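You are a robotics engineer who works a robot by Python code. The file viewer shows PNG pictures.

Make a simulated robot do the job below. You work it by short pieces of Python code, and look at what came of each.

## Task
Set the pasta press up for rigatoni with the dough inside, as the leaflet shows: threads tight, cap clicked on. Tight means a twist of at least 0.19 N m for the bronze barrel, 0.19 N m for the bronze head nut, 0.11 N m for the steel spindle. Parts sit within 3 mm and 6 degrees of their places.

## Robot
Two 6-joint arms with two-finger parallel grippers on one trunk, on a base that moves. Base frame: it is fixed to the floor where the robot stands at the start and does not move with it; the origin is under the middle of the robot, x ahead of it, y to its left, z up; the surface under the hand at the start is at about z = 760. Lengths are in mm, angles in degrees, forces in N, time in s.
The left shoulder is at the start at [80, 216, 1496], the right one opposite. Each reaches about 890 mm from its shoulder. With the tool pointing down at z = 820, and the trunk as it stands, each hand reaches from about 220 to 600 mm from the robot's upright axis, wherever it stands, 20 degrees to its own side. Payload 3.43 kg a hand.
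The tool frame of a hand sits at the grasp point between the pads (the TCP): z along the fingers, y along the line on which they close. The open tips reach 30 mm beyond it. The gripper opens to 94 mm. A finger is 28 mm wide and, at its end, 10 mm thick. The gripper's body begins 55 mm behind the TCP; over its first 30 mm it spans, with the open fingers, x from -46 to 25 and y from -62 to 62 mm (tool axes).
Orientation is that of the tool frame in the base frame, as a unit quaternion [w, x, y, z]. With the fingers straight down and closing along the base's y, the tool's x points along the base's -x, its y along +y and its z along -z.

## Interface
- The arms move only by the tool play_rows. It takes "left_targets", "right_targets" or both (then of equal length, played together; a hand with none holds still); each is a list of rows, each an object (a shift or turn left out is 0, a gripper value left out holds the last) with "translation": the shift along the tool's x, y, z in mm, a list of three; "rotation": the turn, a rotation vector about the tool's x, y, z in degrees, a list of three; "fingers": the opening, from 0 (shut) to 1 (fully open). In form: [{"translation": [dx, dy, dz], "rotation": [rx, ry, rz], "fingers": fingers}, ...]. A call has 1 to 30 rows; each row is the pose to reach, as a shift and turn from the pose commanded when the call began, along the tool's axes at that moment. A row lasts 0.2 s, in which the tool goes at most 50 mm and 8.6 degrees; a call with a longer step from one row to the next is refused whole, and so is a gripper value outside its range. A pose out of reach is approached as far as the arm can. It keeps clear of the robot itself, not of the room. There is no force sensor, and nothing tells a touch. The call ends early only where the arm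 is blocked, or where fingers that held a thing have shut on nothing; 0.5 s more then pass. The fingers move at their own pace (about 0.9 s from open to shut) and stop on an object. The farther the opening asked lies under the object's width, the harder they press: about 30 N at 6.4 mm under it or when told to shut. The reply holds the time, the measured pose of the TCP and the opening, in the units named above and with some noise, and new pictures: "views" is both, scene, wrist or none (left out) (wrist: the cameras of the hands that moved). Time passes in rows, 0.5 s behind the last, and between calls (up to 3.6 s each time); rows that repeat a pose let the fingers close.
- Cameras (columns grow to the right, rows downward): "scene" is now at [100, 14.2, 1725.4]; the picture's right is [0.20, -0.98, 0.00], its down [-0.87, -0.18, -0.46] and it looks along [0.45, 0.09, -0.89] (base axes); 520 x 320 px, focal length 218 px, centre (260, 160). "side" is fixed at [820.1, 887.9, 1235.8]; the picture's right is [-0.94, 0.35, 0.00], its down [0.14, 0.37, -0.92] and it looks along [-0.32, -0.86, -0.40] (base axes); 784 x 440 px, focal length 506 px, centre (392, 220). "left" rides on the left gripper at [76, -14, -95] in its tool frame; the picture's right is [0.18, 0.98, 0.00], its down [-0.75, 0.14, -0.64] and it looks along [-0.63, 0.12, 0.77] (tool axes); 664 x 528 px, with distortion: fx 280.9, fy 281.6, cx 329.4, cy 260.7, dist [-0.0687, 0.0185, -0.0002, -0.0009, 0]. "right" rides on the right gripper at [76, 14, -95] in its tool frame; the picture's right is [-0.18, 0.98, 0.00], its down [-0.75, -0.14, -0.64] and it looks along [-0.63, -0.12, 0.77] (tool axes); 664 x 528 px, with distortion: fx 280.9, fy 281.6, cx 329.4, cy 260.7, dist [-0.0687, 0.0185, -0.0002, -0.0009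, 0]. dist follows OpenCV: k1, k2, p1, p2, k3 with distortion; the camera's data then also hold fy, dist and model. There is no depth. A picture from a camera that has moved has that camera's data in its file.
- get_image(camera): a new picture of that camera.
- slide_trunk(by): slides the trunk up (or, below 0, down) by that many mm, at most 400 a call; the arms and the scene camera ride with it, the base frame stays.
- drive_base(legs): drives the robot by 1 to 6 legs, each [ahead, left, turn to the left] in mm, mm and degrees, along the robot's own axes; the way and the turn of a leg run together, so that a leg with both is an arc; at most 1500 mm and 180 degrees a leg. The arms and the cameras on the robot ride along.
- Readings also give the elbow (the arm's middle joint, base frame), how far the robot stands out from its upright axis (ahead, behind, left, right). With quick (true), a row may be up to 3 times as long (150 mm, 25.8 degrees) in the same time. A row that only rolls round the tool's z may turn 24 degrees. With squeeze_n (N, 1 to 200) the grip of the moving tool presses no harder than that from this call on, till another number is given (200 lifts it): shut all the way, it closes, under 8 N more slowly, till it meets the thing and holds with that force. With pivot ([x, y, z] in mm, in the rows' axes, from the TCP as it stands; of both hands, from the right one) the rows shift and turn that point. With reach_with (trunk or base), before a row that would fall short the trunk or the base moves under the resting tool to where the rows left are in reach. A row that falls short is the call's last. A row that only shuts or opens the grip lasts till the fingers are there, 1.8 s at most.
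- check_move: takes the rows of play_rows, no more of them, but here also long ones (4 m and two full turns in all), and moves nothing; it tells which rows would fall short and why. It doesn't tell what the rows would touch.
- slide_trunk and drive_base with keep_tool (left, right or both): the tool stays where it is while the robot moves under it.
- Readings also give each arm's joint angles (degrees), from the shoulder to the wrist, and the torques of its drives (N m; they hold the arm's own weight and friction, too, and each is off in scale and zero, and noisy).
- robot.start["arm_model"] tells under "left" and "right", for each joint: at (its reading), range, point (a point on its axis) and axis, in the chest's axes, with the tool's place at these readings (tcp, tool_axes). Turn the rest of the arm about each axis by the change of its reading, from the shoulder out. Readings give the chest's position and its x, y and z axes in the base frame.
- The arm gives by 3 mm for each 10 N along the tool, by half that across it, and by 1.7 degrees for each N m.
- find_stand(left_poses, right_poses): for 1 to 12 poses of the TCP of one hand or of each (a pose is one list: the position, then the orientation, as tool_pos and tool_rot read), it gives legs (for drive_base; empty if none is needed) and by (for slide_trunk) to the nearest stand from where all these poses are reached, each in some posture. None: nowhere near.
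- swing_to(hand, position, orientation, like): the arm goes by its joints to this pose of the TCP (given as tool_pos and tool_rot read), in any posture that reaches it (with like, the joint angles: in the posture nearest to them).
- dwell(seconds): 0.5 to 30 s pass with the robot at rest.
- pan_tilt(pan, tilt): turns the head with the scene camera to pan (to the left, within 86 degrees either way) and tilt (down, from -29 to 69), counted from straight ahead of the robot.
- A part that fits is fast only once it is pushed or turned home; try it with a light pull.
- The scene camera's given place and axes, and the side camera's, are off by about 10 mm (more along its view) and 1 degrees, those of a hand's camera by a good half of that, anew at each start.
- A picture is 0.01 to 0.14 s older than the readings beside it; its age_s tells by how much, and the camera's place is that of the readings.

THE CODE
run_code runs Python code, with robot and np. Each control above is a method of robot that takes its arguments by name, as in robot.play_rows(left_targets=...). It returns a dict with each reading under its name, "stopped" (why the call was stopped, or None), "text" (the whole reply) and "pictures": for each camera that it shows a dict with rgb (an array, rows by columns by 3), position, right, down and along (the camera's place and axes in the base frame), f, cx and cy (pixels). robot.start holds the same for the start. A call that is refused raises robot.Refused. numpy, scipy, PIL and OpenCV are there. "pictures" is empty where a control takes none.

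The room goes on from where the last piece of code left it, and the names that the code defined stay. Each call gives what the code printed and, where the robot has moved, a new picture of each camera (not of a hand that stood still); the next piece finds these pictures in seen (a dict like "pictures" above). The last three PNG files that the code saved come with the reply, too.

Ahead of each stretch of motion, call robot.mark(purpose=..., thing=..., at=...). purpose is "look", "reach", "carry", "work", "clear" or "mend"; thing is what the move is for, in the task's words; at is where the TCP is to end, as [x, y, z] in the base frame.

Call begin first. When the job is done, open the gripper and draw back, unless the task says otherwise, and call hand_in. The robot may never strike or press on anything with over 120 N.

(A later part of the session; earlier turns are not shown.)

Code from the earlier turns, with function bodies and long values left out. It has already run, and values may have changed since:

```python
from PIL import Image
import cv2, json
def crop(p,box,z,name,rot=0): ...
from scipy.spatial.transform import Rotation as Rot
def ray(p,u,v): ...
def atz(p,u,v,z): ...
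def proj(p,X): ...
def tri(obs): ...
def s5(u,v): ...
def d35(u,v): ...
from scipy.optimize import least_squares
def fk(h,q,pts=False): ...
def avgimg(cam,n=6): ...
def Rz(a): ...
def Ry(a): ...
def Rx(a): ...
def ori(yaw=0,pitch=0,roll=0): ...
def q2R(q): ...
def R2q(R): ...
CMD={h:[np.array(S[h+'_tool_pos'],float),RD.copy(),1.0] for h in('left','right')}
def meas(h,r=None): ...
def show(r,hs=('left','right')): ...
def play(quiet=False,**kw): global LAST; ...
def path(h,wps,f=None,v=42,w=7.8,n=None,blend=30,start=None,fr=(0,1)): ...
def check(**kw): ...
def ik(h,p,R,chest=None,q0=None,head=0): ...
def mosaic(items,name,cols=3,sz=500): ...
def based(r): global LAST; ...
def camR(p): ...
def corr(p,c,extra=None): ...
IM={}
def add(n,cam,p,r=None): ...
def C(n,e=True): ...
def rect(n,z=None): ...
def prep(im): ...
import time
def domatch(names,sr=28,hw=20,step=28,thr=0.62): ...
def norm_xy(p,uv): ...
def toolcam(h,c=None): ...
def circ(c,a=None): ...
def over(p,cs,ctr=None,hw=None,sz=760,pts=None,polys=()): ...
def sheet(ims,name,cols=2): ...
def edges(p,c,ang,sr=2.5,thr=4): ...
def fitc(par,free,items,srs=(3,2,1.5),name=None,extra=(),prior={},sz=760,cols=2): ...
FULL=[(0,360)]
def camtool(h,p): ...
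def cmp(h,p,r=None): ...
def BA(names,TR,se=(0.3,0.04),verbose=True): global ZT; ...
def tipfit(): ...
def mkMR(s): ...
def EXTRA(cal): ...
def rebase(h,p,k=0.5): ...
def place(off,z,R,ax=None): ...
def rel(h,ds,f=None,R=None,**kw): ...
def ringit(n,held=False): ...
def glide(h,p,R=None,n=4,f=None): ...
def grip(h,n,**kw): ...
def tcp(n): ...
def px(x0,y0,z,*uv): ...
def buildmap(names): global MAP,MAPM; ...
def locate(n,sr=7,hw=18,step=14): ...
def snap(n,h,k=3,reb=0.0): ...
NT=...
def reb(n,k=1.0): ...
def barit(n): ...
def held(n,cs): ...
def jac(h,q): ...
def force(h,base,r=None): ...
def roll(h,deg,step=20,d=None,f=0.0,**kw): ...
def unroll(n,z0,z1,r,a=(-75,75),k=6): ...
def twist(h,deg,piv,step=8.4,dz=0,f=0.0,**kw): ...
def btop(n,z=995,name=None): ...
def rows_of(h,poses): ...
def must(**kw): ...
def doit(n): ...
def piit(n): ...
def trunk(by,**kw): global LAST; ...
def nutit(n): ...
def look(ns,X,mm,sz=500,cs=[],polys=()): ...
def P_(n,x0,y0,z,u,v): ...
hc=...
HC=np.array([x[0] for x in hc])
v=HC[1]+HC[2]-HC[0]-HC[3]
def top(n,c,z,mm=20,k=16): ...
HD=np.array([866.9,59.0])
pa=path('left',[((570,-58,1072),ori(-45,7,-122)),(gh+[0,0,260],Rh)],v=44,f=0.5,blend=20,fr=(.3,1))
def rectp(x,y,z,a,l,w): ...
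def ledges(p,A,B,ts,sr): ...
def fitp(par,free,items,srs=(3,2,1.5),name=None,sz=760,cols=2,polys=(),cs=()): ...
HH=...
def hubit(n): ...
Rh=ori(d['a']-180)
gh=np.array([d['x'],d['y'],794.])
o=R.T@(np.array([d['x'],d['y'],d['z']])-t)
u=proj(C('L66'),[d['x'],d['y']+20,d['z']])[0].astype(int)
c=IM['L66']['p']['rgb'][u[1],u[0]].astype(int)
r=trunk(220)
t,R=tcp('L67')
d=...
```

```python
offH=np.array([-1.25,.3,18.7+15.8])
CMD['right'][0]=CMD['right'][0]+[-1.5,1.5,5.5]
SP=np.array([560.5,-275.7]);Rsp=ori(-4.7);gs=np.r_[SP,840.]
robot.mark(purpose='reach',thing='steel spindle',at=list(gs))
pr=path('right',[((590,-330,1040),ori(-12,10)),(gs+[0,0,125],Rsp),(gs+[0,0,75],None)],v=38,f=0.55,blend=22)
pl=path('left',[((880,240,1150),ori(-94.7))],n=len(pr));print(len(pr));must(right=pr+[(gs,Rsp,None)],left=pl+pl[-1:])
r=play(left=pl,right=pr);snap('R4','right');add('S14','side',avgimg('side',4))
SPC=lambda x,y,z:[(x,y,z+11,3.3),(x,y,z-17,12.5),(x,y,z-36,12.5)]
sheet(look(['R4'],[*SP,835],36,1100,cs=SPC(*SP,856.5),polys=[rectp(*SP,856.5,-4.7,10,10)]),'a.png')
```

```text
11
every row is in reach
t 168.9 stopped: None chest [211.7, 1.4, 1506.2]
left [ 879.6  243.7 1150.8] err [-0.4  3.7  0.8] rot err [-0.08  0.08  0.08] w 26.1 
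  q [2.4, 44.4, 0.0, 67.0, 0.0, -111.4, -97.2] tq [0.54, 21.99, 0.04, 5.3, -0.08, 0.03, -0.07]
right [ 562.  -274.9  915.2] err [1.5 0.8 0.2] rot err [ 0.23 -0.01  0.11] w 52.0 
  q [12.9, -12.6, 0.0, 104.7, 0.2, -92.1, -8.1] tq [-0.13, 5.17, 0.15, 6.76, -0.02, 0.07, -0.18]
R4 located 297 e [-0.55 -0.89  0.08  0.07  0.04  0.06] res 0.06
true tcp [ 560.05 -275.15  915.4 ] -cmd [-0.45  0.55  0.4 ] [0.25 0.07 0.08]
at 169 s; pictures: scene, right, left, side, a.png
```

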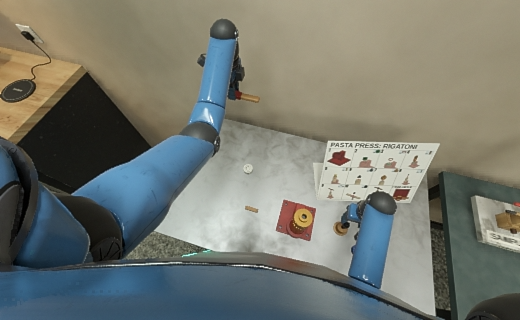

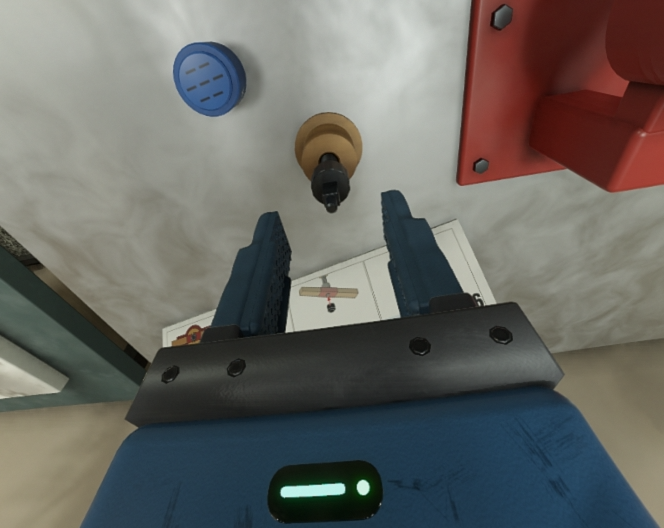

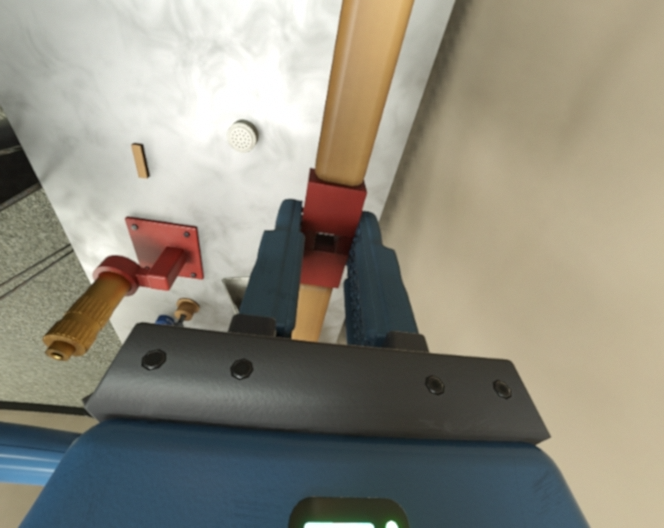

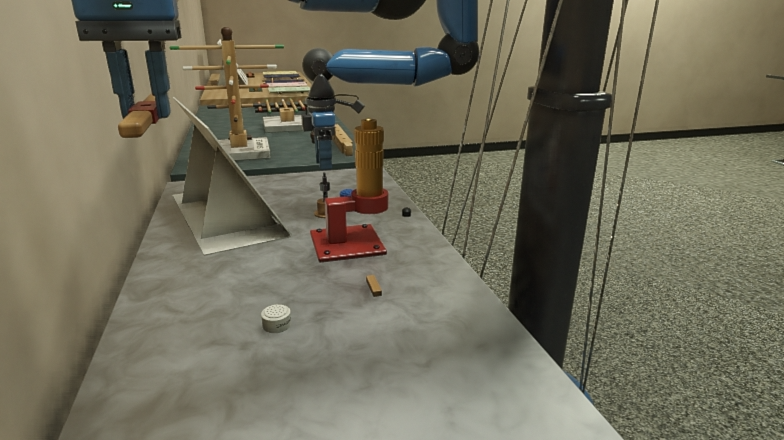

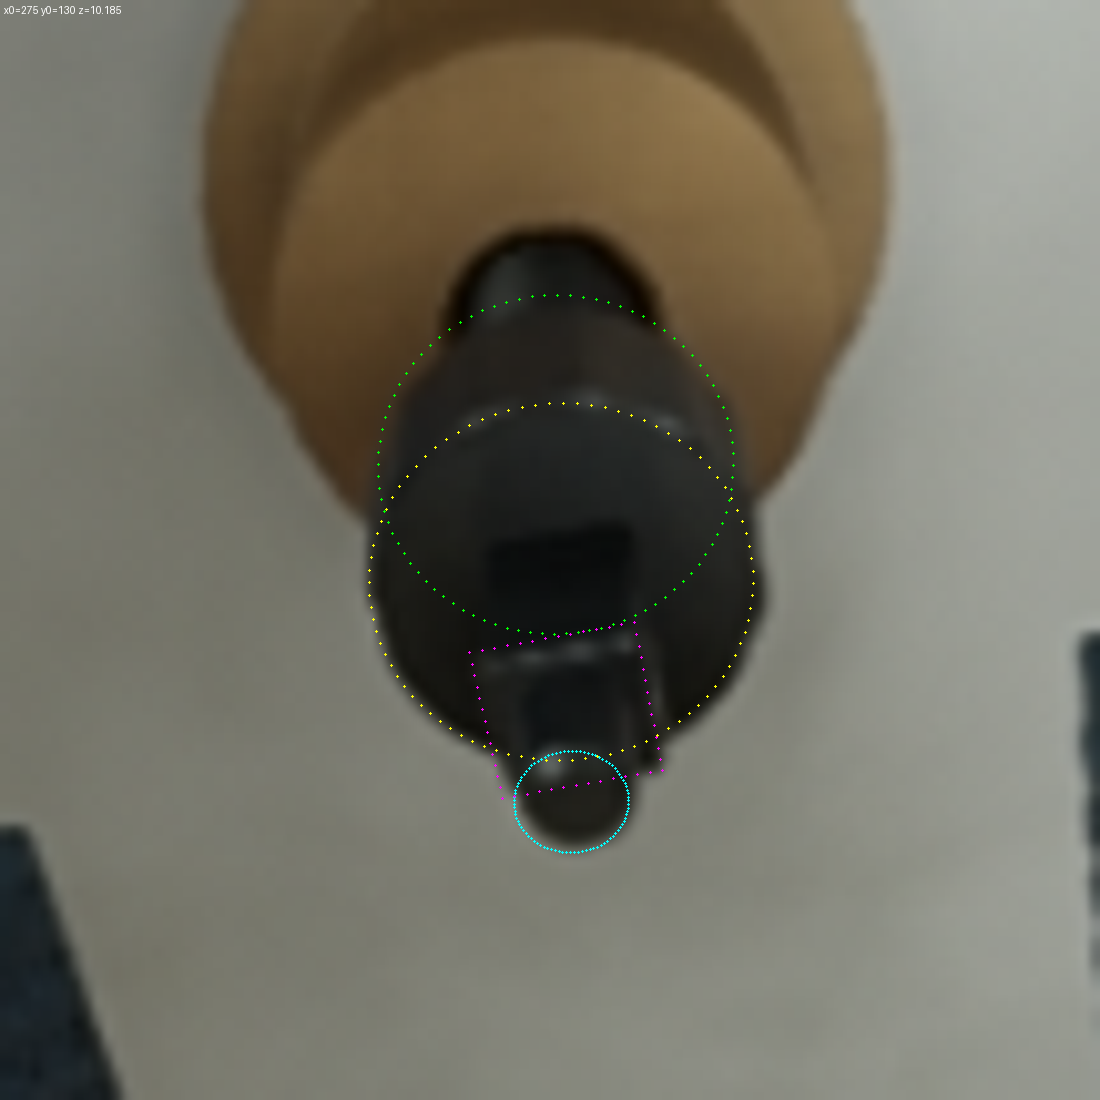

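```python
reb('R4',.7);gs=np.array([560.6,-275.6,842.])
r=play(right=glide('right',gs,Rsp,5,0.42));snap('R5','right');t,R=tcp('R5');print(R.T@(np.r_[SP,830]-t))
sheet(look(['R5'],[*SP,835],40,1100,cs=SPC(*SP,856.5),polys=[rectp(*SP,856.5,-4.7,10,10),rectp(*SP,839.5,-4.7,10,10)]),'a.png')
HO=fitc(dict(x=561.2,y=-277,z=790.5,r=21,R=29,zb=763),['x','y','z','r','R','zb'],[it for n in('R4','L33','L61','R0') for it in((n,'x,y,z,r',[(-100,100)]),(n,'x,y,zb,R',[(60,110),(250,300)]))],name='b.png',sz=450)
```

```text
t 170.1 stopped: None chest [211.8, 1.4, 1506.2]
right [ 561.  -276.1  843.2] err [ 0.4 -0.5  1.2] rot err [-0.22  0.12  0.11] w 39.3 
  q [12.9, -10.3, 0.0, 89.4, -0.2, -79.1, -8.0] tq [-0.83, 5.42, 0.9, 7.35, -0.08, 0.06, -0.08]
R5 located 181 e [-2.19  0.49  0.37 -0.02  0.13  0.04] res 0.06
true tcp [ 560.2  -276.82  843.09] -cmd [-0.4  -1.22  1.09] [-0.2   0.2   0.07]
[-0.25  1.19 13.08]
{'x': 560.39, 'y': -275.26, 'z': 794.28, 'r': 21.88, 'R': 29.91, 'zb': 761.64} [(62, 0.11), (34, 0.24), (66, 0.25), (34, 0.3), (66, 0.24), (34, 0.19), (55, 0.24), (34, 0.13)]
at 170 s; pictures: scene, right, side, a.png, b.png
```

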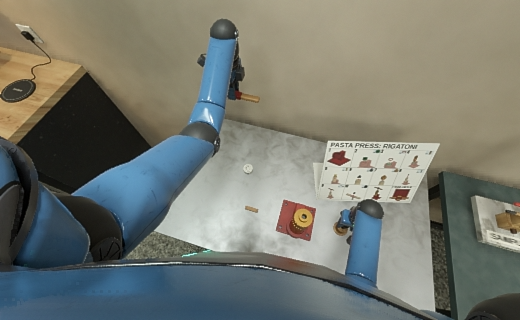

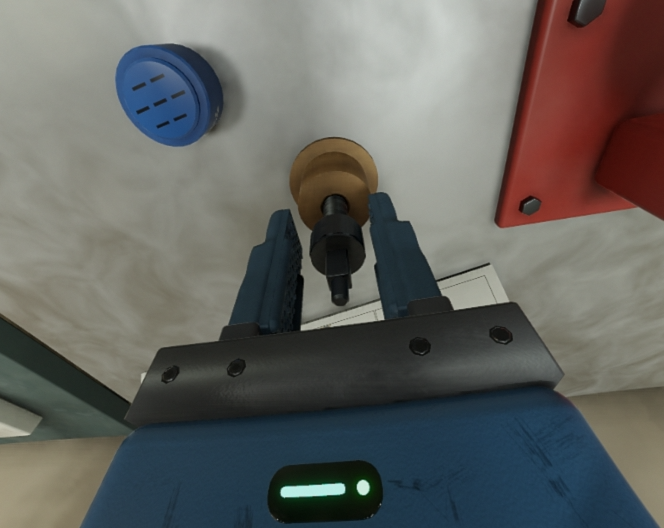

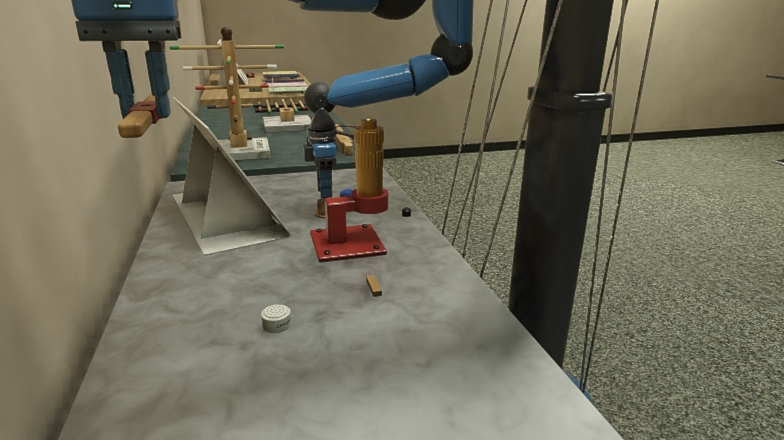

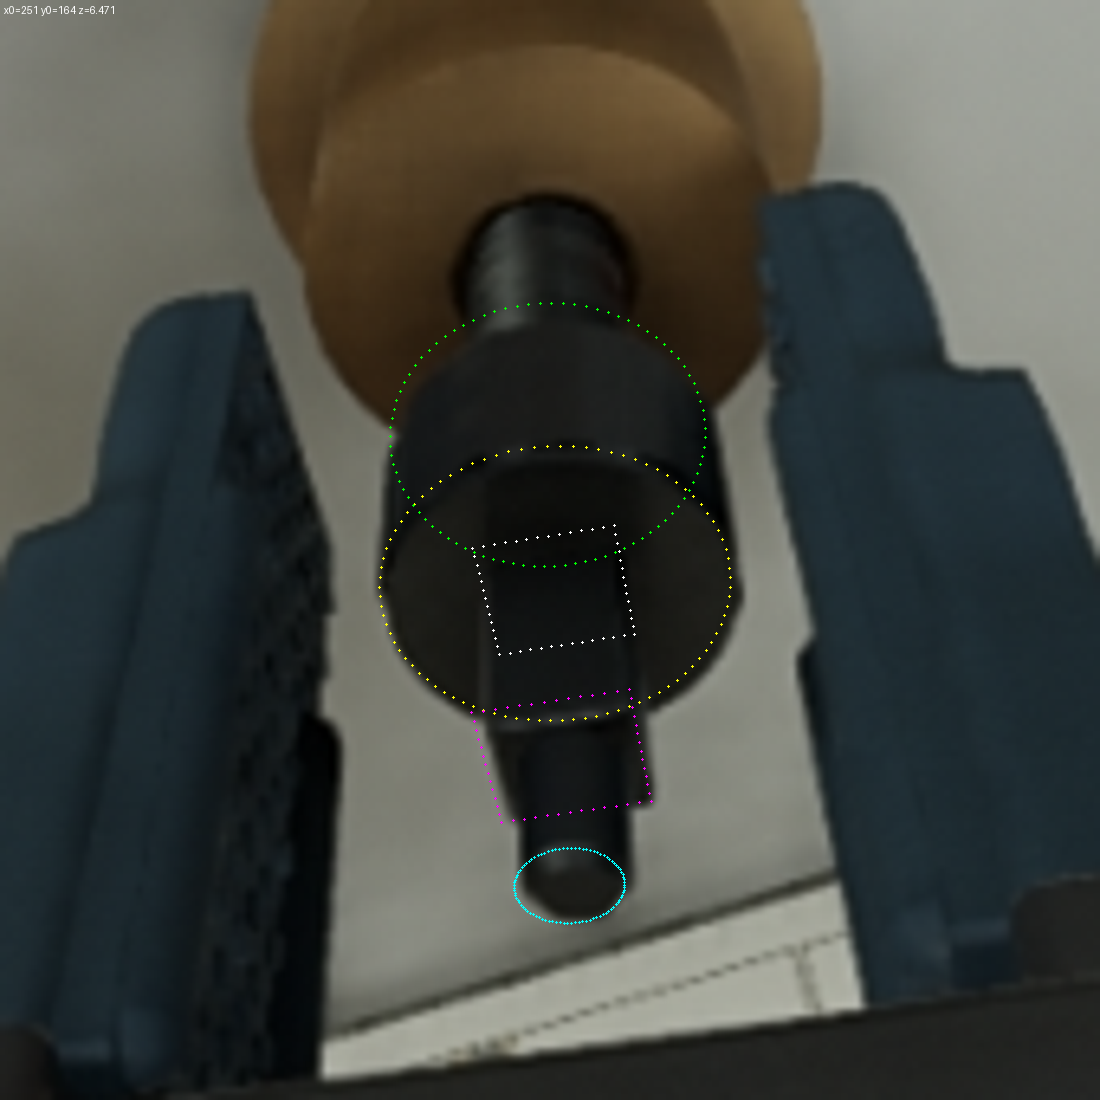

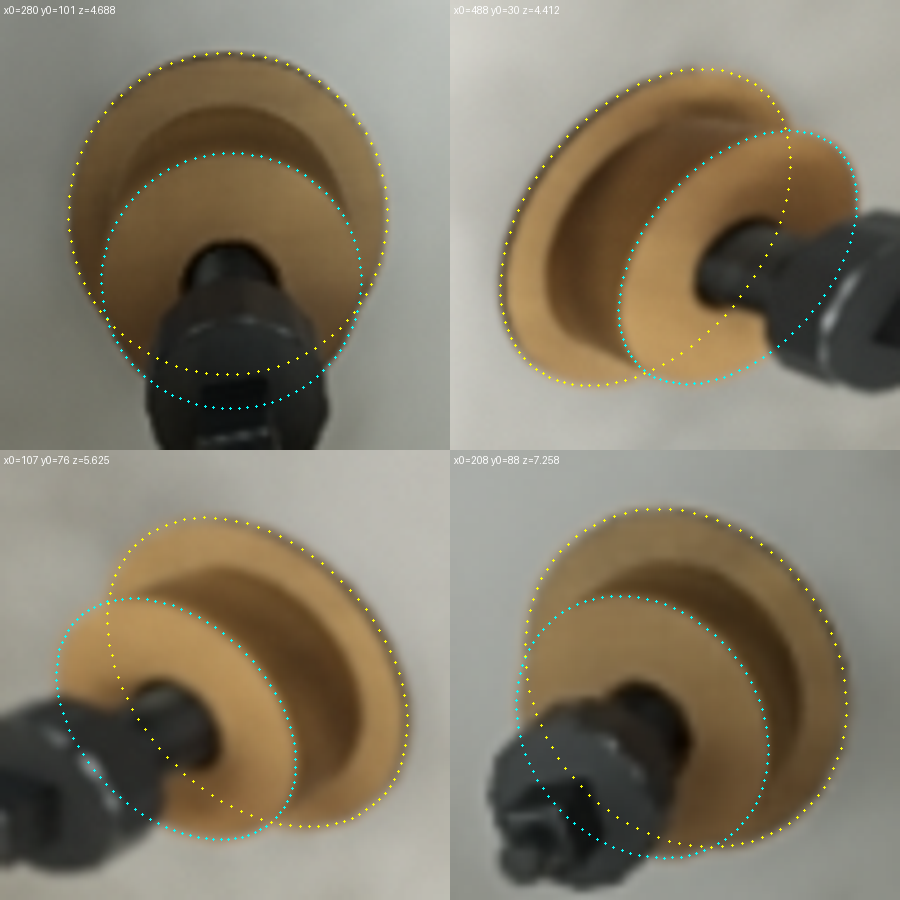

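```python
reb('R5',.9);p=np.array([560.6,-275.3,843.])
r=play(right=[(p,Rsp,.36),(p,Rsp,0)],squeeze_n=20);assert 22<r['right_gripper_width']<27;snap('R6','right',2)
robot.mark(purpose='carry',thing='steel spindle',at=[506.5,-80.6,1095])
pr=[(p+[0,0,z],Rsp,None) for z in(6,18,34,52)];pr+=path('right',[(p+[0,0,195],ori(45))],start=pr[-1],v=40);must(right=pr)
r=play(right=pr);snap('R7','right');add('S15','side',avgimg('side',5))
HS=[(0,0,-24.5,3.3),(0,0,3.5,12.5),(0,0,22,12.5),(0,0,81,6)]
sheet([over('R7',held('R7',HS)),over('S15',held('R7',HS))],'a.png')
r=robot.drive_base(legs=[[-335,-50,0]],keep_tool='right');based(r)
```

```text
t 171.4 stopped: None chest [211.8, 1.2, 1506.2]
right [ 562.9 -274.9  841.6] err [ 2.3  0.4 -1.4] rot err [ 0.11 -0.   -0.  ] w 24.5 
  q [12.9, -10.2, 0.0, 89.4, 0.1, -79.1, -8.1] tq [-0.29, 4.81, -0.13, 7.09, -0.13, 0.26, -0.09]
R6 located 186 e [-0.73 -1.14  1.4   0.11  0.05  0.12] res 0.08
true tcp [ 561.42 -276.23  843.47] -cmd [ 0.82 -0.93  0.47] [0.19 0.04 0.06]
every row is in reach
t 174.3 stopped: None chest [212.0, 1.3, 1506.2]
right [ 561.9 -275.6 1037.6] err [ 1.3 -0.3 -0.4] rot err [ 0.04 -0.11 -0.08] w 24.5 
  q [13.0, -10.3, 0.0, 124.9, 0.1, -114.4, -57.8] tq [-0.52, 5.01, 0.69, 8.14, -0.1, -0.14, -0.02]
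R7 located 103 e [-0.24 -1.06  1.09 -0.    0.13 -0.02] res 0.09
true tcp [ 560.72 -276.6  1037.94] -cmd [ 0.12 -1.3  -0.06] [ 0.02 -0.13 -0.01]
clock: 181.7
left_tool_pos: [544.6, 193.2, 1150.5]
left_tool_rot: [0.0, 0.733, 0.681, 0.0]
left_gripper_width: 26.1
left_joint angles: [2.3, 44.4, 0.0, 67.0, 0.0, -111.4, -97.2]
left_joint torques: [0.65, 22.4, -0.04, 5.09, -0.07, 0.04, -0.04]
left_elbow: [234.9, 179.3, 1272.1]
right_tool_pos: [564.9, -272.8, 1038.0]
right_tool_rot: [0.002, -0.386, 0.923, 0.0]
right_gripper_width: 24.5
right_joint angles: [1.1, 46.0, 0.0, 43.7, 0.1, -89.4, -45.8]
right_joint torques: [-1.2, 21.57, 0.62, 7.99, 0.0, -0.09, -0.12]
right_elbow: [247.1, -268.1, 1281.8]
trunk travel left (down, up): [-839.0, 1.0]
robot x, y, heading: [-123.9, -52.2, 0.5]
stands out: [737.0, 394.0, 344.0, 339.0]
chest position: [-123.0, -51.6, 1506.7]
chest axes: [[0.9999, 0.0104, -0.0008], [-0.0104, 0.9999, 0.0003], [0.0008, -0.0003, 1.0]]
head pan, tilt: [11.4, 62.3]
at 182 s; pictures: scene, right, left, side, a.png
```

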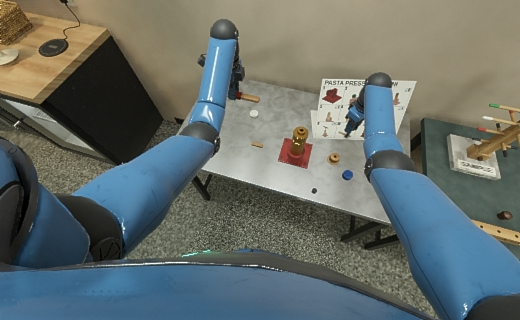

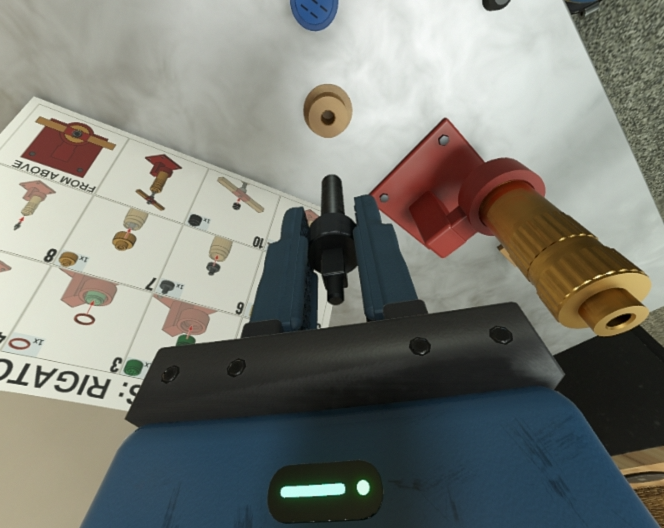

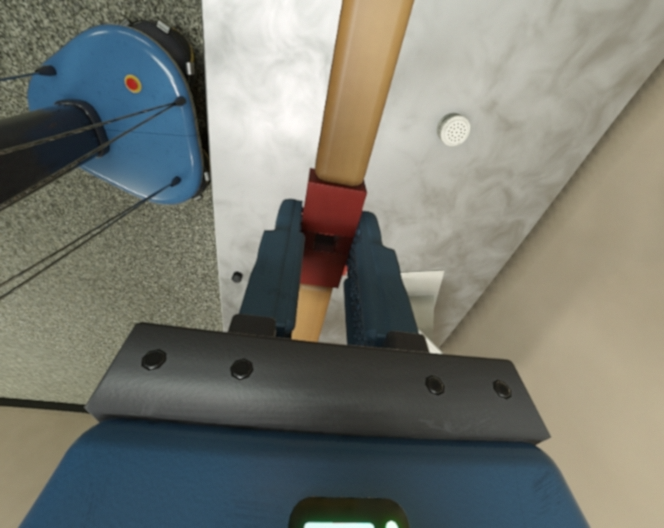

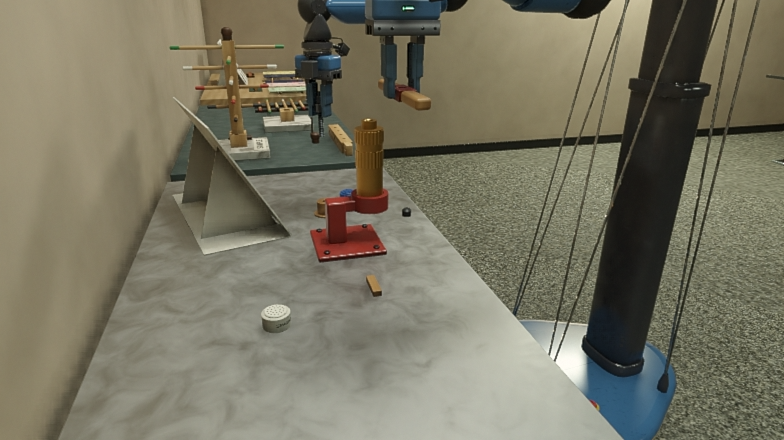

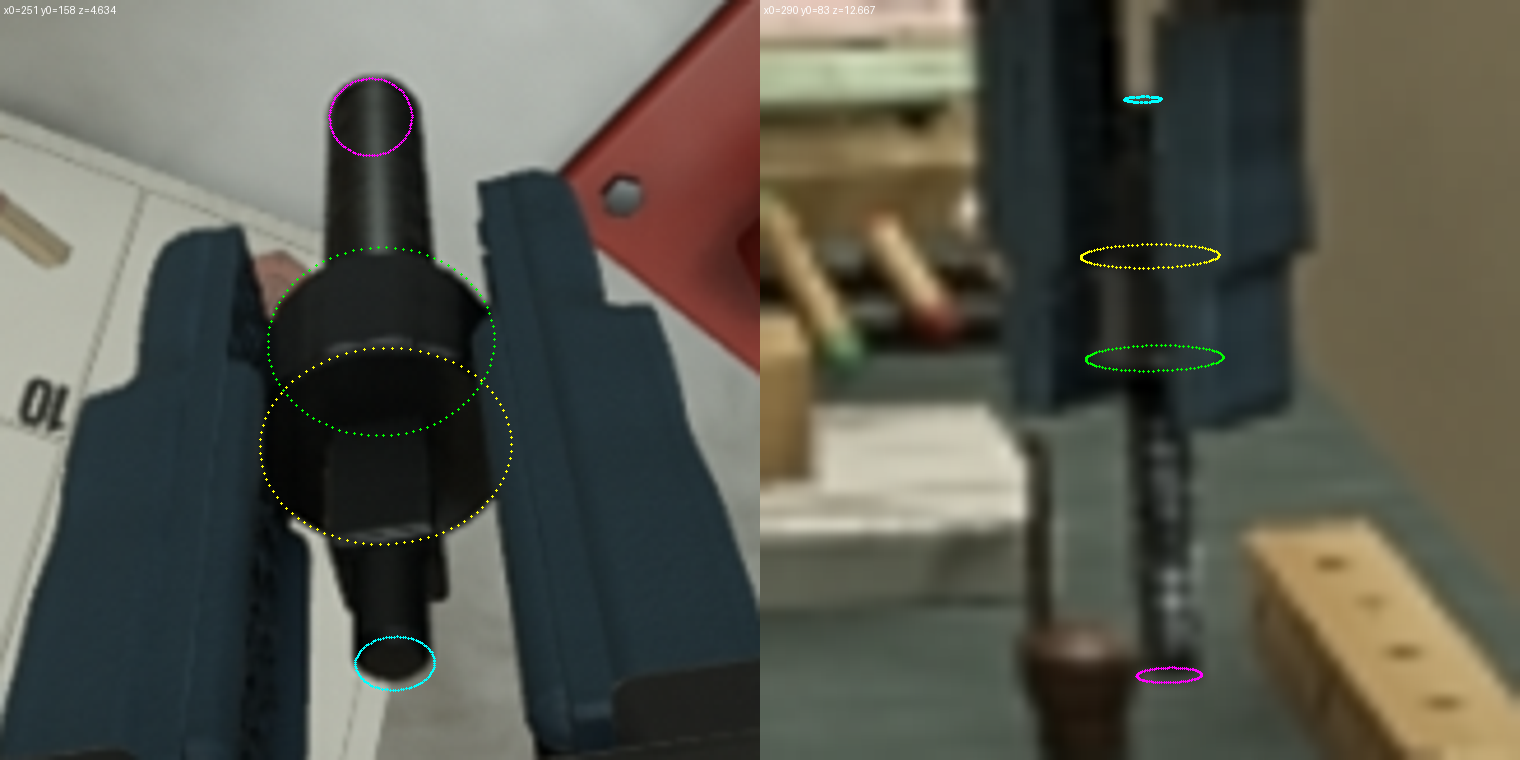

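```python
snap('R8','right',reb=1.0);snap('L68','left',reb=1.0)
NAMES=['L0','L1','R0','R1','S0','L6','L9','L15','L19','L33','L38','L42','L49','L61','L64','R4','R5','R7','R8','L68']
t0=time.time();TR=domatch(NAMES,sr=4,step=22,thr=0.72);BA(NAMES,TR,se=(0.9,0.1));print(time.time()-t0);tipfit();buildmap(NAMES)
for n in IM:
    if IM[n]['cam']=='side':IM[n]['e']=IM['S0']['e'].copy()
NF=fitc(dict(NT,x=506.5,y=-80.6,z=1030),['x','y','z'],[('L64','x,y,z,Rt',FULL),('L64','x,y,z-15.9,Rt',[(-60,60)]),('S13','x,y,z,Rt',[(90,270)]),('R8','x,y,z,Rt',FULL),('R8','x,y,z-15.9,Rt',[(-60,60)])],name='b.png',srs=(4,3,2,1.5),sz=520,cols=3)
```

```text
R8 located 120 e [-1.   -0.26  0.84 -0.04  0.12  0.02] res 0.09
true tcp [ 563.67 -272.74 1037.77] -cmd [ 3.07  2.56 -0.23] [ 0.02 -0.1   0.31]
L68 located 457 e [ 0.47 -0.24 -0.08 -0.01 -0.02 -0.06] res 0.05
true tcp [ 543.5   194.01 1150.75] -cmd [-336.5   -45.99    0.75] [0.05 0.05 0.44]
ZT 760.13 +- 0.49
left [ 1.1  -5.32 -0.22 -0.43  0.38  0.08] +- [0.19 0.19 0.35 0.03 0.05 0.05]
right [-3.21 -1.56 -4.48 -0.04  0.68  0.59] +- [0.23 0.21 0.4  0.04 0.06 0.06]
side [ 7.47 -1.17  0.92  0.62 -0.32 -0.55] +- [1.43 1.   1.45 0.1  0.11 0.1 ]
L0 [-0.4  -2.28 -0.68  0.04  0.06 -0.02] (193, 0.49)
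L1 [-0.3  -1.69  0.04 -0.08 -0.03 -0.02] (113, 0.45)
R0 [ 0.78 -0.05  0.27  0.03  0.02 -0.04] (237, 0.56)
R1 [-1.2   1.07 -0.    0.05 -0.06  0.06] (107, 0.45)
S0 [-0.06  0.01  0.01 -0.    0.01  0.01] (304, 0.53)
L6 [ 0.48 -0.24 -0.84 -0.08 -0.05 -0.02] (230, 0.52)
L9 [ 0.44  1.18  1.65 -0.04 -0.02  0.13] (205, 0.53)
L15 [ 0.77 -0.58 -0.34 -0.   -0.    0.05] (180, 0.47)
L19 [ 0.36 -1.79  0.25 -0.03 -0.    0.02] (174, 0.54)
L33 [-0.23  0.33  1.51 -0.04 -0.11  0.13] (55, 1.48)
L38 [ 1.02 -0.31  0.18  0.04 -0.06 -0.08] (119, 0.91)
L42 [ 1.15  1.41 -1.73  0.02 -0.06  0.02] (257, 0.53)
L49 [-0.36  0.84 -0.55 -0.05 -0.09 -0.02] (279, 0.55)
L61 [-1.16  0.71  0.09 -0.05  0.06  0.06] (170, 0.7)
L64 [ 0.39  0.03 -0.84 -0.06 -0.12 -0.11] (163, 0.93)
R4 [ 0.22 -0.17  0.08  0.06 -0.02  0.05] (144, 0.4)
R5 [-1.34  1.09  0.6  -0.02  0.08  0.03] (85, 0.46)
R7 [-0.22 -0.16  0.53  0.02 -0.03 -0.02] (76, 0.99)
R8 [-0.97  0.51  0.43 -0.02 -0.02  0.02] (73, 0.9)
L68 [ 0.45 -0.84 -0.63 -0.03  0.02 -0.05] (216, 0.48)
7.251128911972046
left [ 0.94 -5.39  0.71 13.2 ] by tips [ 79.78 -13.75 -90.99] by BA [ 80.35 -13.7  -91.75]
right [-3.29 -1.92 -3.13 13.71] by tips [ 80.03  11.41 -96.17] by BA [ 80.59  11.59 -97.43]
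{'x': 506.55, 'y': -80.2, 'z': 1029.78} [(92, 0.41), (36, 0.26), (52, 0.6), (115, 0.27), (40, 0.12)]
at 182 s; pictures: b.png
```

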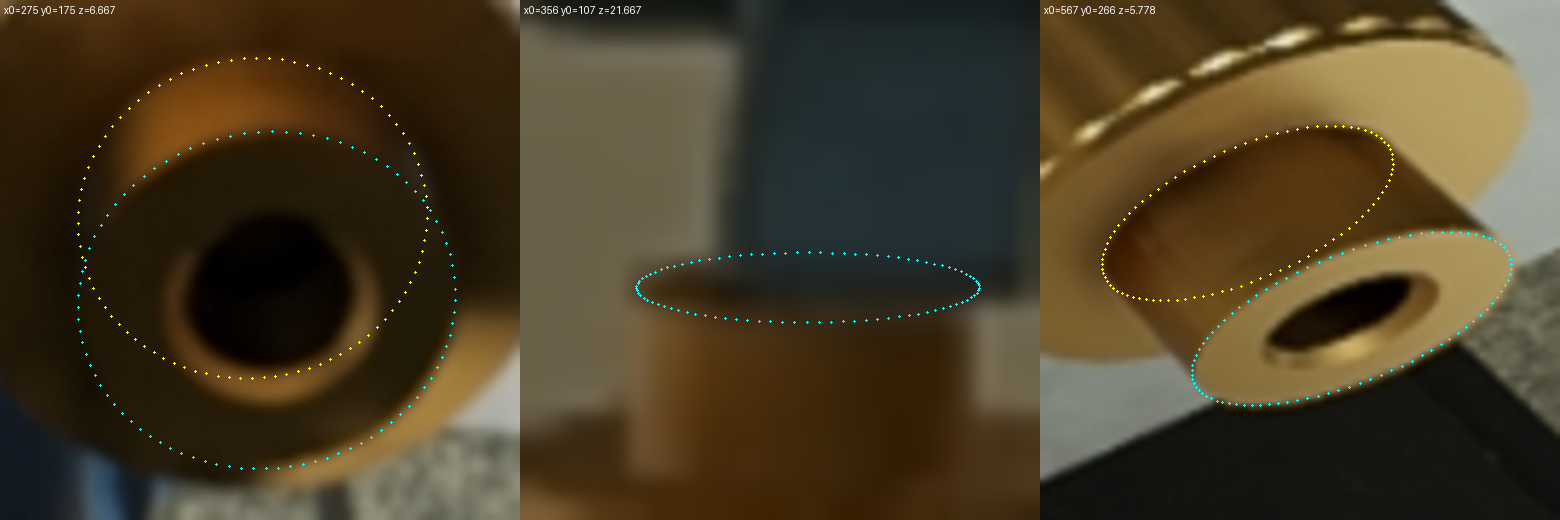

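```python
AXN=np.array([NF['x'],NF['y']]);ZN=NF['z'];reb('R8');reb('L68')
offS=np.array([0.7,0.5,80.]);Rq=ori(175.3);e=place(offS,ZN+12,Rq,AXN)
pr=path('right',[((548,-215,1108),ori(95)),(e+[3,-14,9],ori(168)),(e,Rq)],v=26,w=13,blend=14);pr+=[];print(len(pr));must(right=pr)
r=play(right=pr,quick=True);snap('R9','right');add('S16','side',avgimg('side',5));t,R=tcp('R9');b=t+R@offS;print('tip',b,R[:,2]*57.3)
a=fitc(NF,['x','y'],[('R9','x,y,z,Rt',[(-150,150)]),('R9','x,y,z-15.9,Rt',[(-60,60)])])
d=fitc(dict(x=b[0],y=b[1],z=b[2]+1,r=6.2),['x','y'],[('R9','x,y,z,r',[(-90,90)])],name='b.png',extra=[f"{a['x']},{a['y']},{ZN},15.9",f"{a['x']},{a['y']},{ZN},8.6"])
HS=[(0,0,-24.5,3.3),(0,0,3.5,12.5),(0,0,22,12.5),(.7,.5,79,6.2)]
sheet([over('R9',held('R9',HS)),over('S16',held('R9',HS)+[(*AXN,ZN,15.9)])],'a.png')
```

```text
12
every row is in reach
t 185.1 stopped: None chest [-121.9, -51.7, 1507.3]
right [ 506.8  -79.  1121.4] err [ 0.91  0.64 -0.38] rot err [ 0.    0.   -0.11] w 24.5 
  q [-18.3, 41.0, 0.0, 68.1, 0.0, -109.1, -156.3] tq [-0.68, 21.25, 0.7, 7.97, -0.15, -0.03, -0.15]
R9 located 286 e [ 0.63 -0.46  0.5   0.06  0.06  0.01] res 0.16
true tcp [ 507.28  -80.62 1121.38] -cmd [ 1.38 -0.98 -0.4 ] [ 0.06  0.04 -0.05]
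tip [ 507.87  -81.1  1041.38] [ -0.04   0.06 -57.3 ]
{'x': 507.26, 'y': -81.14} [(88, 0.23), (36, 0.12)]
{'x': 508.43, 'y': -81.46} [(44, 0.13)]
at 185 s; pictures: scene, right, side, b.png, a.png
```

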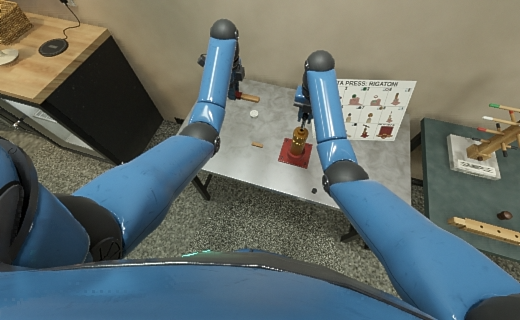

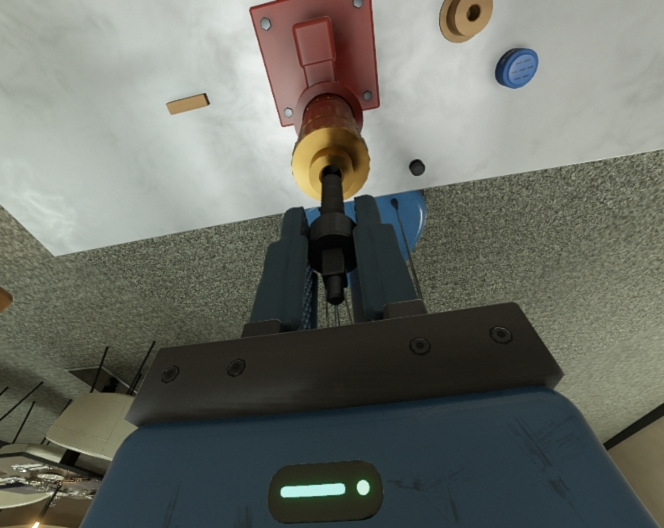

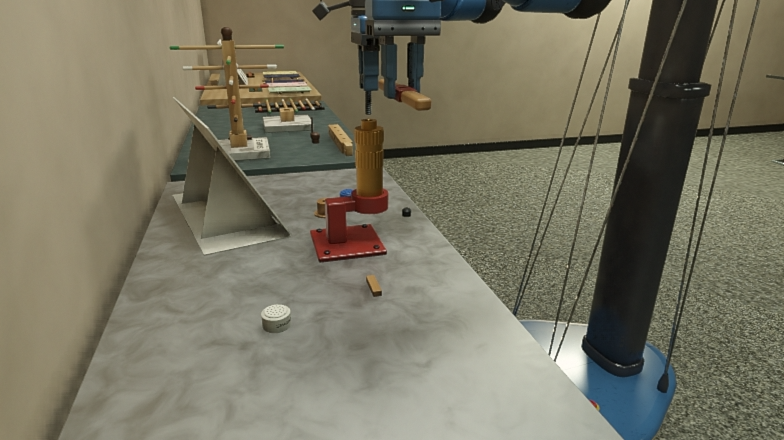

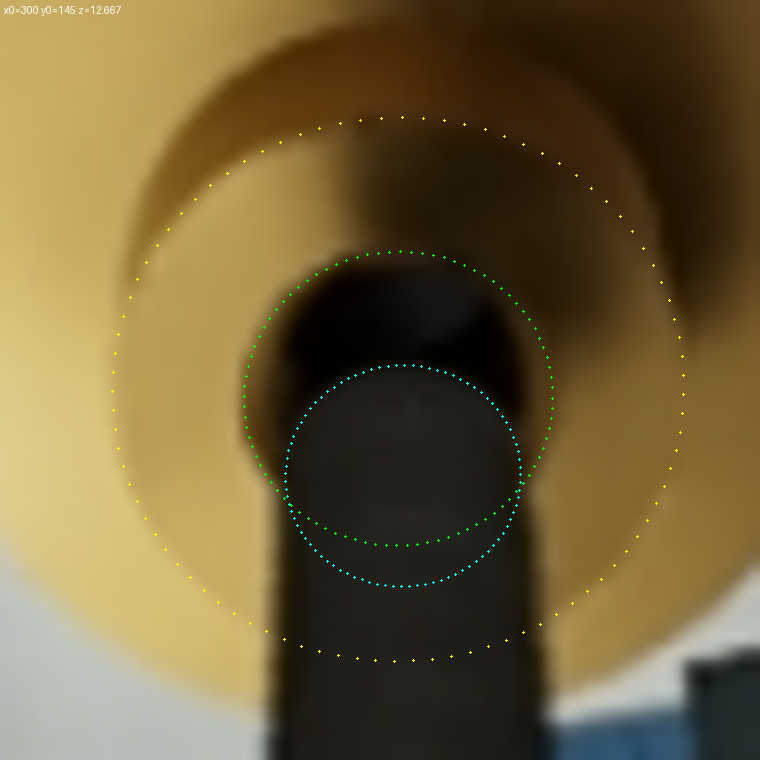

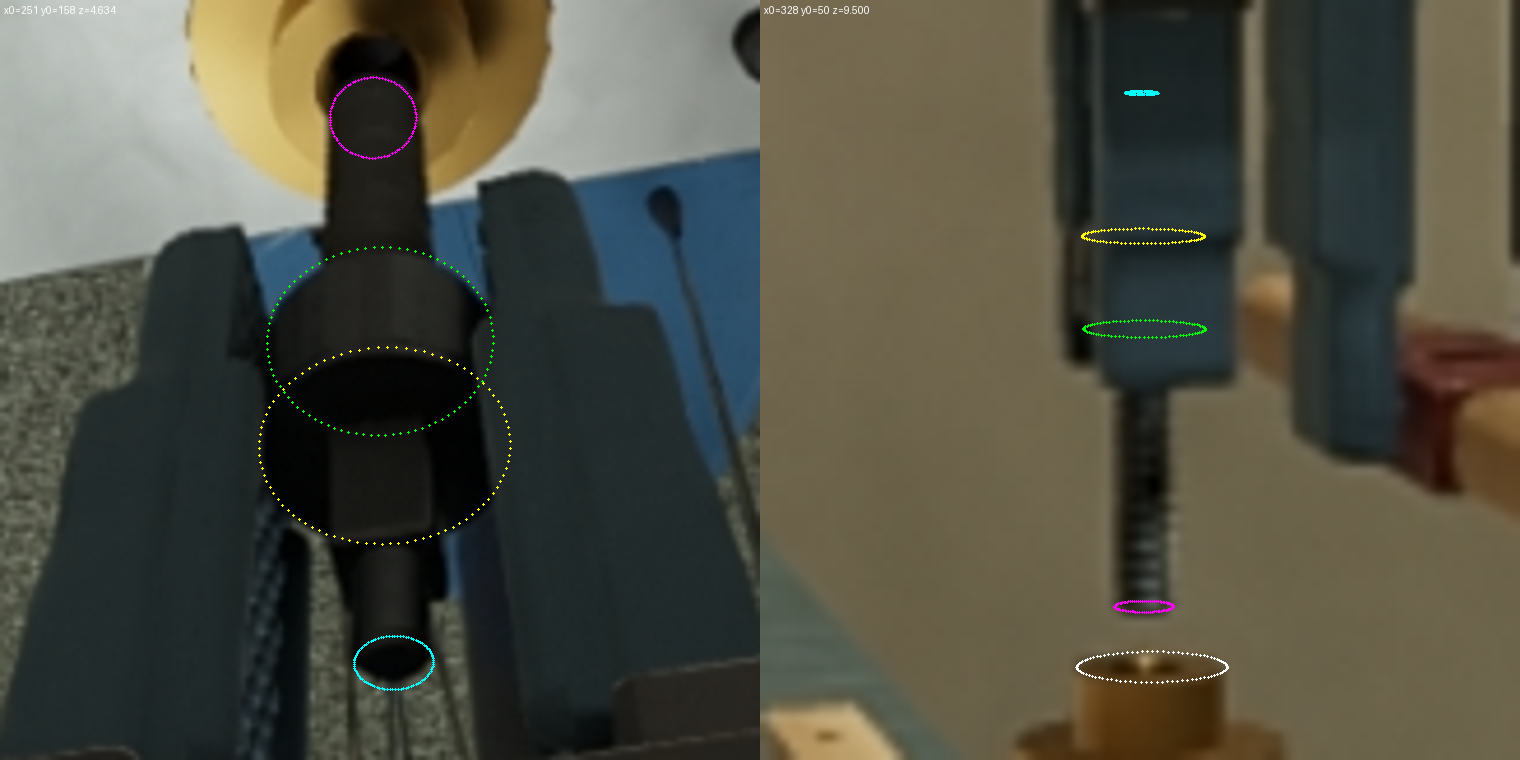

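```python
TS=np.array(r['right_joint torques'])
r=rel('right',[(-1,.3,-4),(-1,.3,-9),(-1,.3,-13),(-1,.3,-16.5)],quiet=True);F=force('right',TS);print(meas('right')[0],F)
for i in range(5):
    if F[2]>3:break
    r=rel('right',[(0,0,-2),(0,0,-4)],quiet=True);F=force('right',TS);print(meas('right')[0],F)
snap('R10','right');t,R=tcp('R10');print('tip',t+R@offS,r['right_joint torques'])
add('S17','side',avgimg('side',4));sheet([over('R10',held('R10',HS)),over('S17',held('R10',HS)+[(*AXN,ZN,15.9)])],'a.png')
```

```text
[ 505.9  -79.  1104.4] [-0.24 -0.33  0.94  0.01]
[ 505.3  -80.1 1104.5] [ 3.45 -1.57  6.14 -0.02]
R10 located 280 e [ 0.19 -0.28  0.67  0.01  0.02  0.01] res 0.16
true tcp [ 506.51  -80.73 1103.63] -cmd [ 1.61 -1.39  2.35] [ 0.02 -0.11 -0.1 ]
tip [ 507.31  -81.26 1023.63] [-1.84, 16.79, 0.81, 5.48, 0.48, -0.61, -0.18]
at 187 s; pictures: scene, right, side, a.png
```

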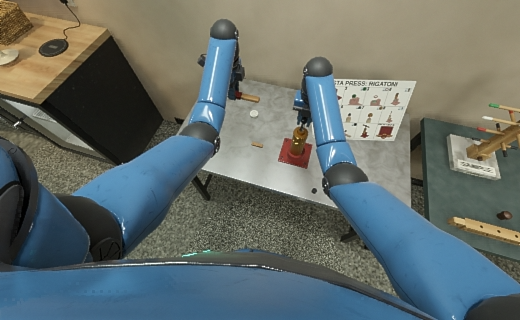

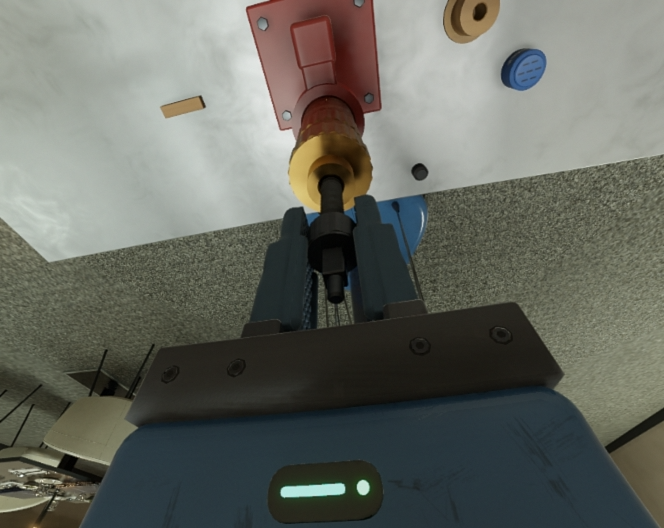

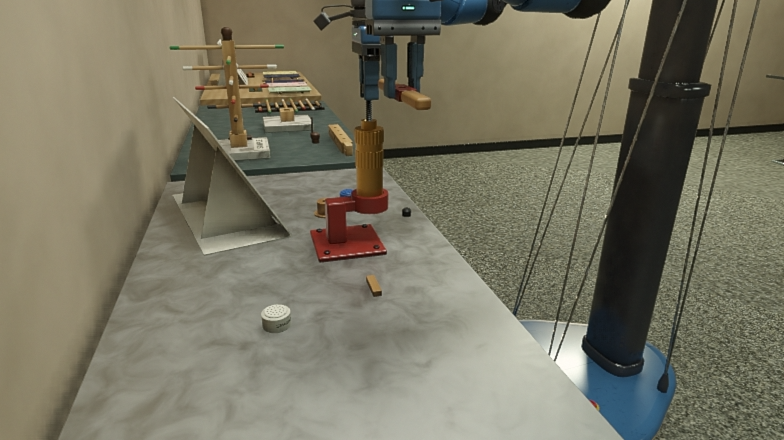

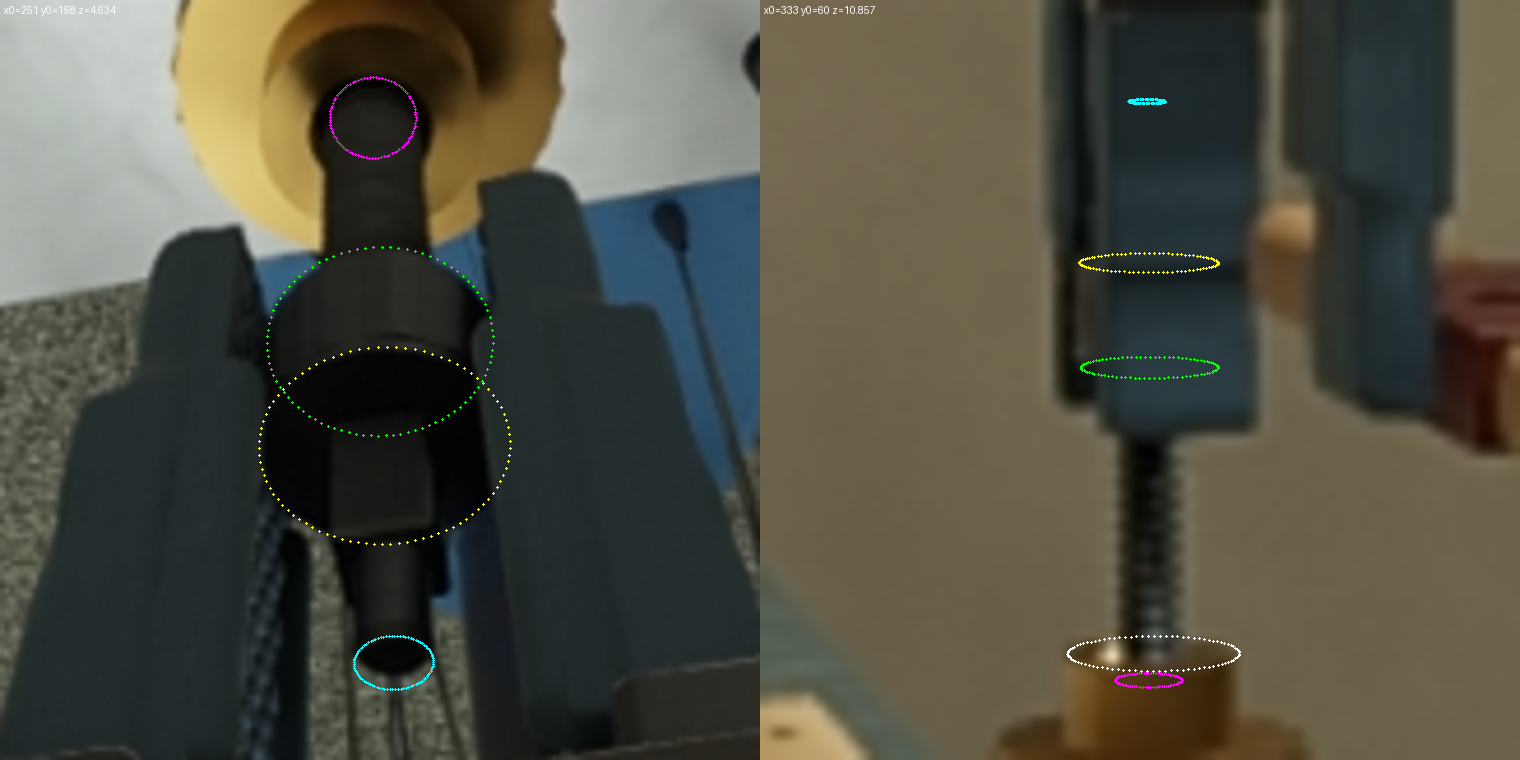

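```python
robot.mark(purpose='work',thing='steel spindle',at=[*AXN,1092])
q60=r['right_joint angles'][6]
def twist(h,deg,piv,step=8.4,dz=0,f=0.0,d=(0,0),**kw):
    p,R,_=CMD[h];piv=np.array([piv[0],piv[1],0.]);c=p+R@piv+[d[0],d[1],0];n=int(np.ceil(abs(deg)/step))
    r=play(quiet=True,**{h:[(c+[0,0,dz*k/n]-R@Rz(deg*k/n)@piv,R@Rz(deg*k/n),f) for k in range(1,n+1)]},**kw)
    m,Rm=meas(h);print('t',r['clock'],'q6',r[h+'_joint angles'][6],'tq',r[h+'_joint torques'],'pos',m,'lag',Rot.from_matrix(Rm@CMD[h][1].T).as_rotvec(degrees=True),'w',r[h+'_gripper_width']);return r
r=twist('right',150,(.5,.3),step=21.5,dz=-1.5,d=(.5,-.2),quick=True,squeeze_n=16);print(force('right',TS));snap('R11','right',2)
```

```text
t 188.8 q6 -6.6 tq [-1.25, 15.87, 0.47, 5.67, 0.22, -0.89, -0.07] pos [ 508.   -79.6 1102.4] lag [ 0.05 -0.22  0.13] w 24.5
[ 4.48 -0.17  5.86  0.08]
R11 located 690 e [ 0.43 -0.59  0.93 -0.01  0.09  0.03] res 0.1
true tcp [ 507.64  -79.86 1102.49] -cmd [1.2  0.08 2.71] [-0.01 -0.13  0.24]
at 189 s; pictures: scene, right, side
```

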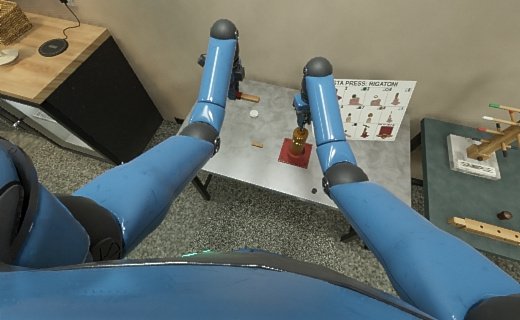

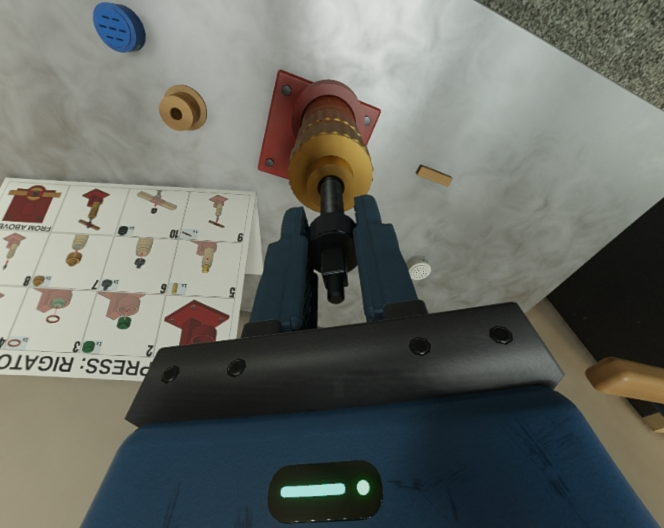

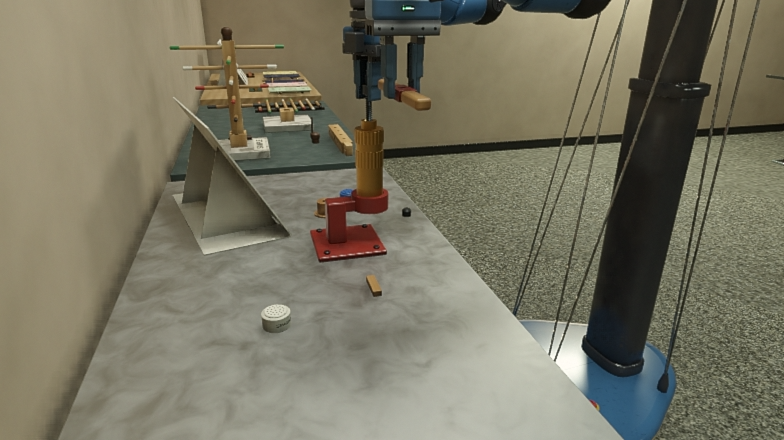

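```python
r=twist('right',172,(.3,.2),step=21.5,dz=-.8,d=(.5,0),quick=True);print(force('right',TS));snap('R12','right',2);tot=322
assert r['right_joint torques'][6]<.04
r=rel('right',[(0,0,1.5)],f=0.42,quiet=True)
r=roll('right',-270,step=23,f=None);snap('R13','right',2);t,R=tcp('R13');TE=np.array(r['right_joint torques'])
a=fitc(NF,['x','y'],[('R13','x,y,z,Rt',[(-120,120)]),('R13','x,y,z-15.9,Rt',[(-60,60)])]);piv=R.T@(np.array([a['x'],a['y'],t[2]])-t);print(piv)
SQ=lambda n:[np.array([tcp(n)[0]+tcp(n)[1]@v for v in rectp(0,0,-13.3,0,10,10)])]
sheet([over(n,held(n,HS),(333,250),62,520,polys=SQ(n)) for n in('R10','R12','R13')],'a.png',3)
```

```text
t 190.8 q6 165.8 tq [-1.02, 18.98, 0.31, 7.01, 0.17, -0.06, -0.12] pos [ 506.7  -81.1 1100.3] lag [-0.19 -0.18 -0.31] w 24.5
[ 0.52 -1.06  3.43  0.04]
R12 located 515 e [-0.56  0.39  0.02 -0.01 -0.12 -0.03] res 0.08
true tcp [ 506.16  -80.74 1100.32] -cmd [-0.07 -0.85  1.34] [-0.12 -0.22 -0.25]
t 194.5 q6 -104.8 tq [-0.83, 20.02, 0.16, 7.18, -0.17, 0.07, -0.07] pos [ 504.8  -80.4 1100.7] lag [-0.2   0.11  0.39] w 39.8
R13 located 821 e [ 0.5  -1.47  0.53 -0.02  0.01 -0.03] res 0.07
true tcp [ 505.38  -81.01 1100.74] -cmd [-0.84 -1.12  0.26] [-0.27  0.09  0.36]
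{'x': 506.4, 'y': -80.73} [(76, 0.26), (36, 0.14)]
[ 0.33 -1.   -0.  ]
at 194 s; pictures: scene, right, side, a.png
```

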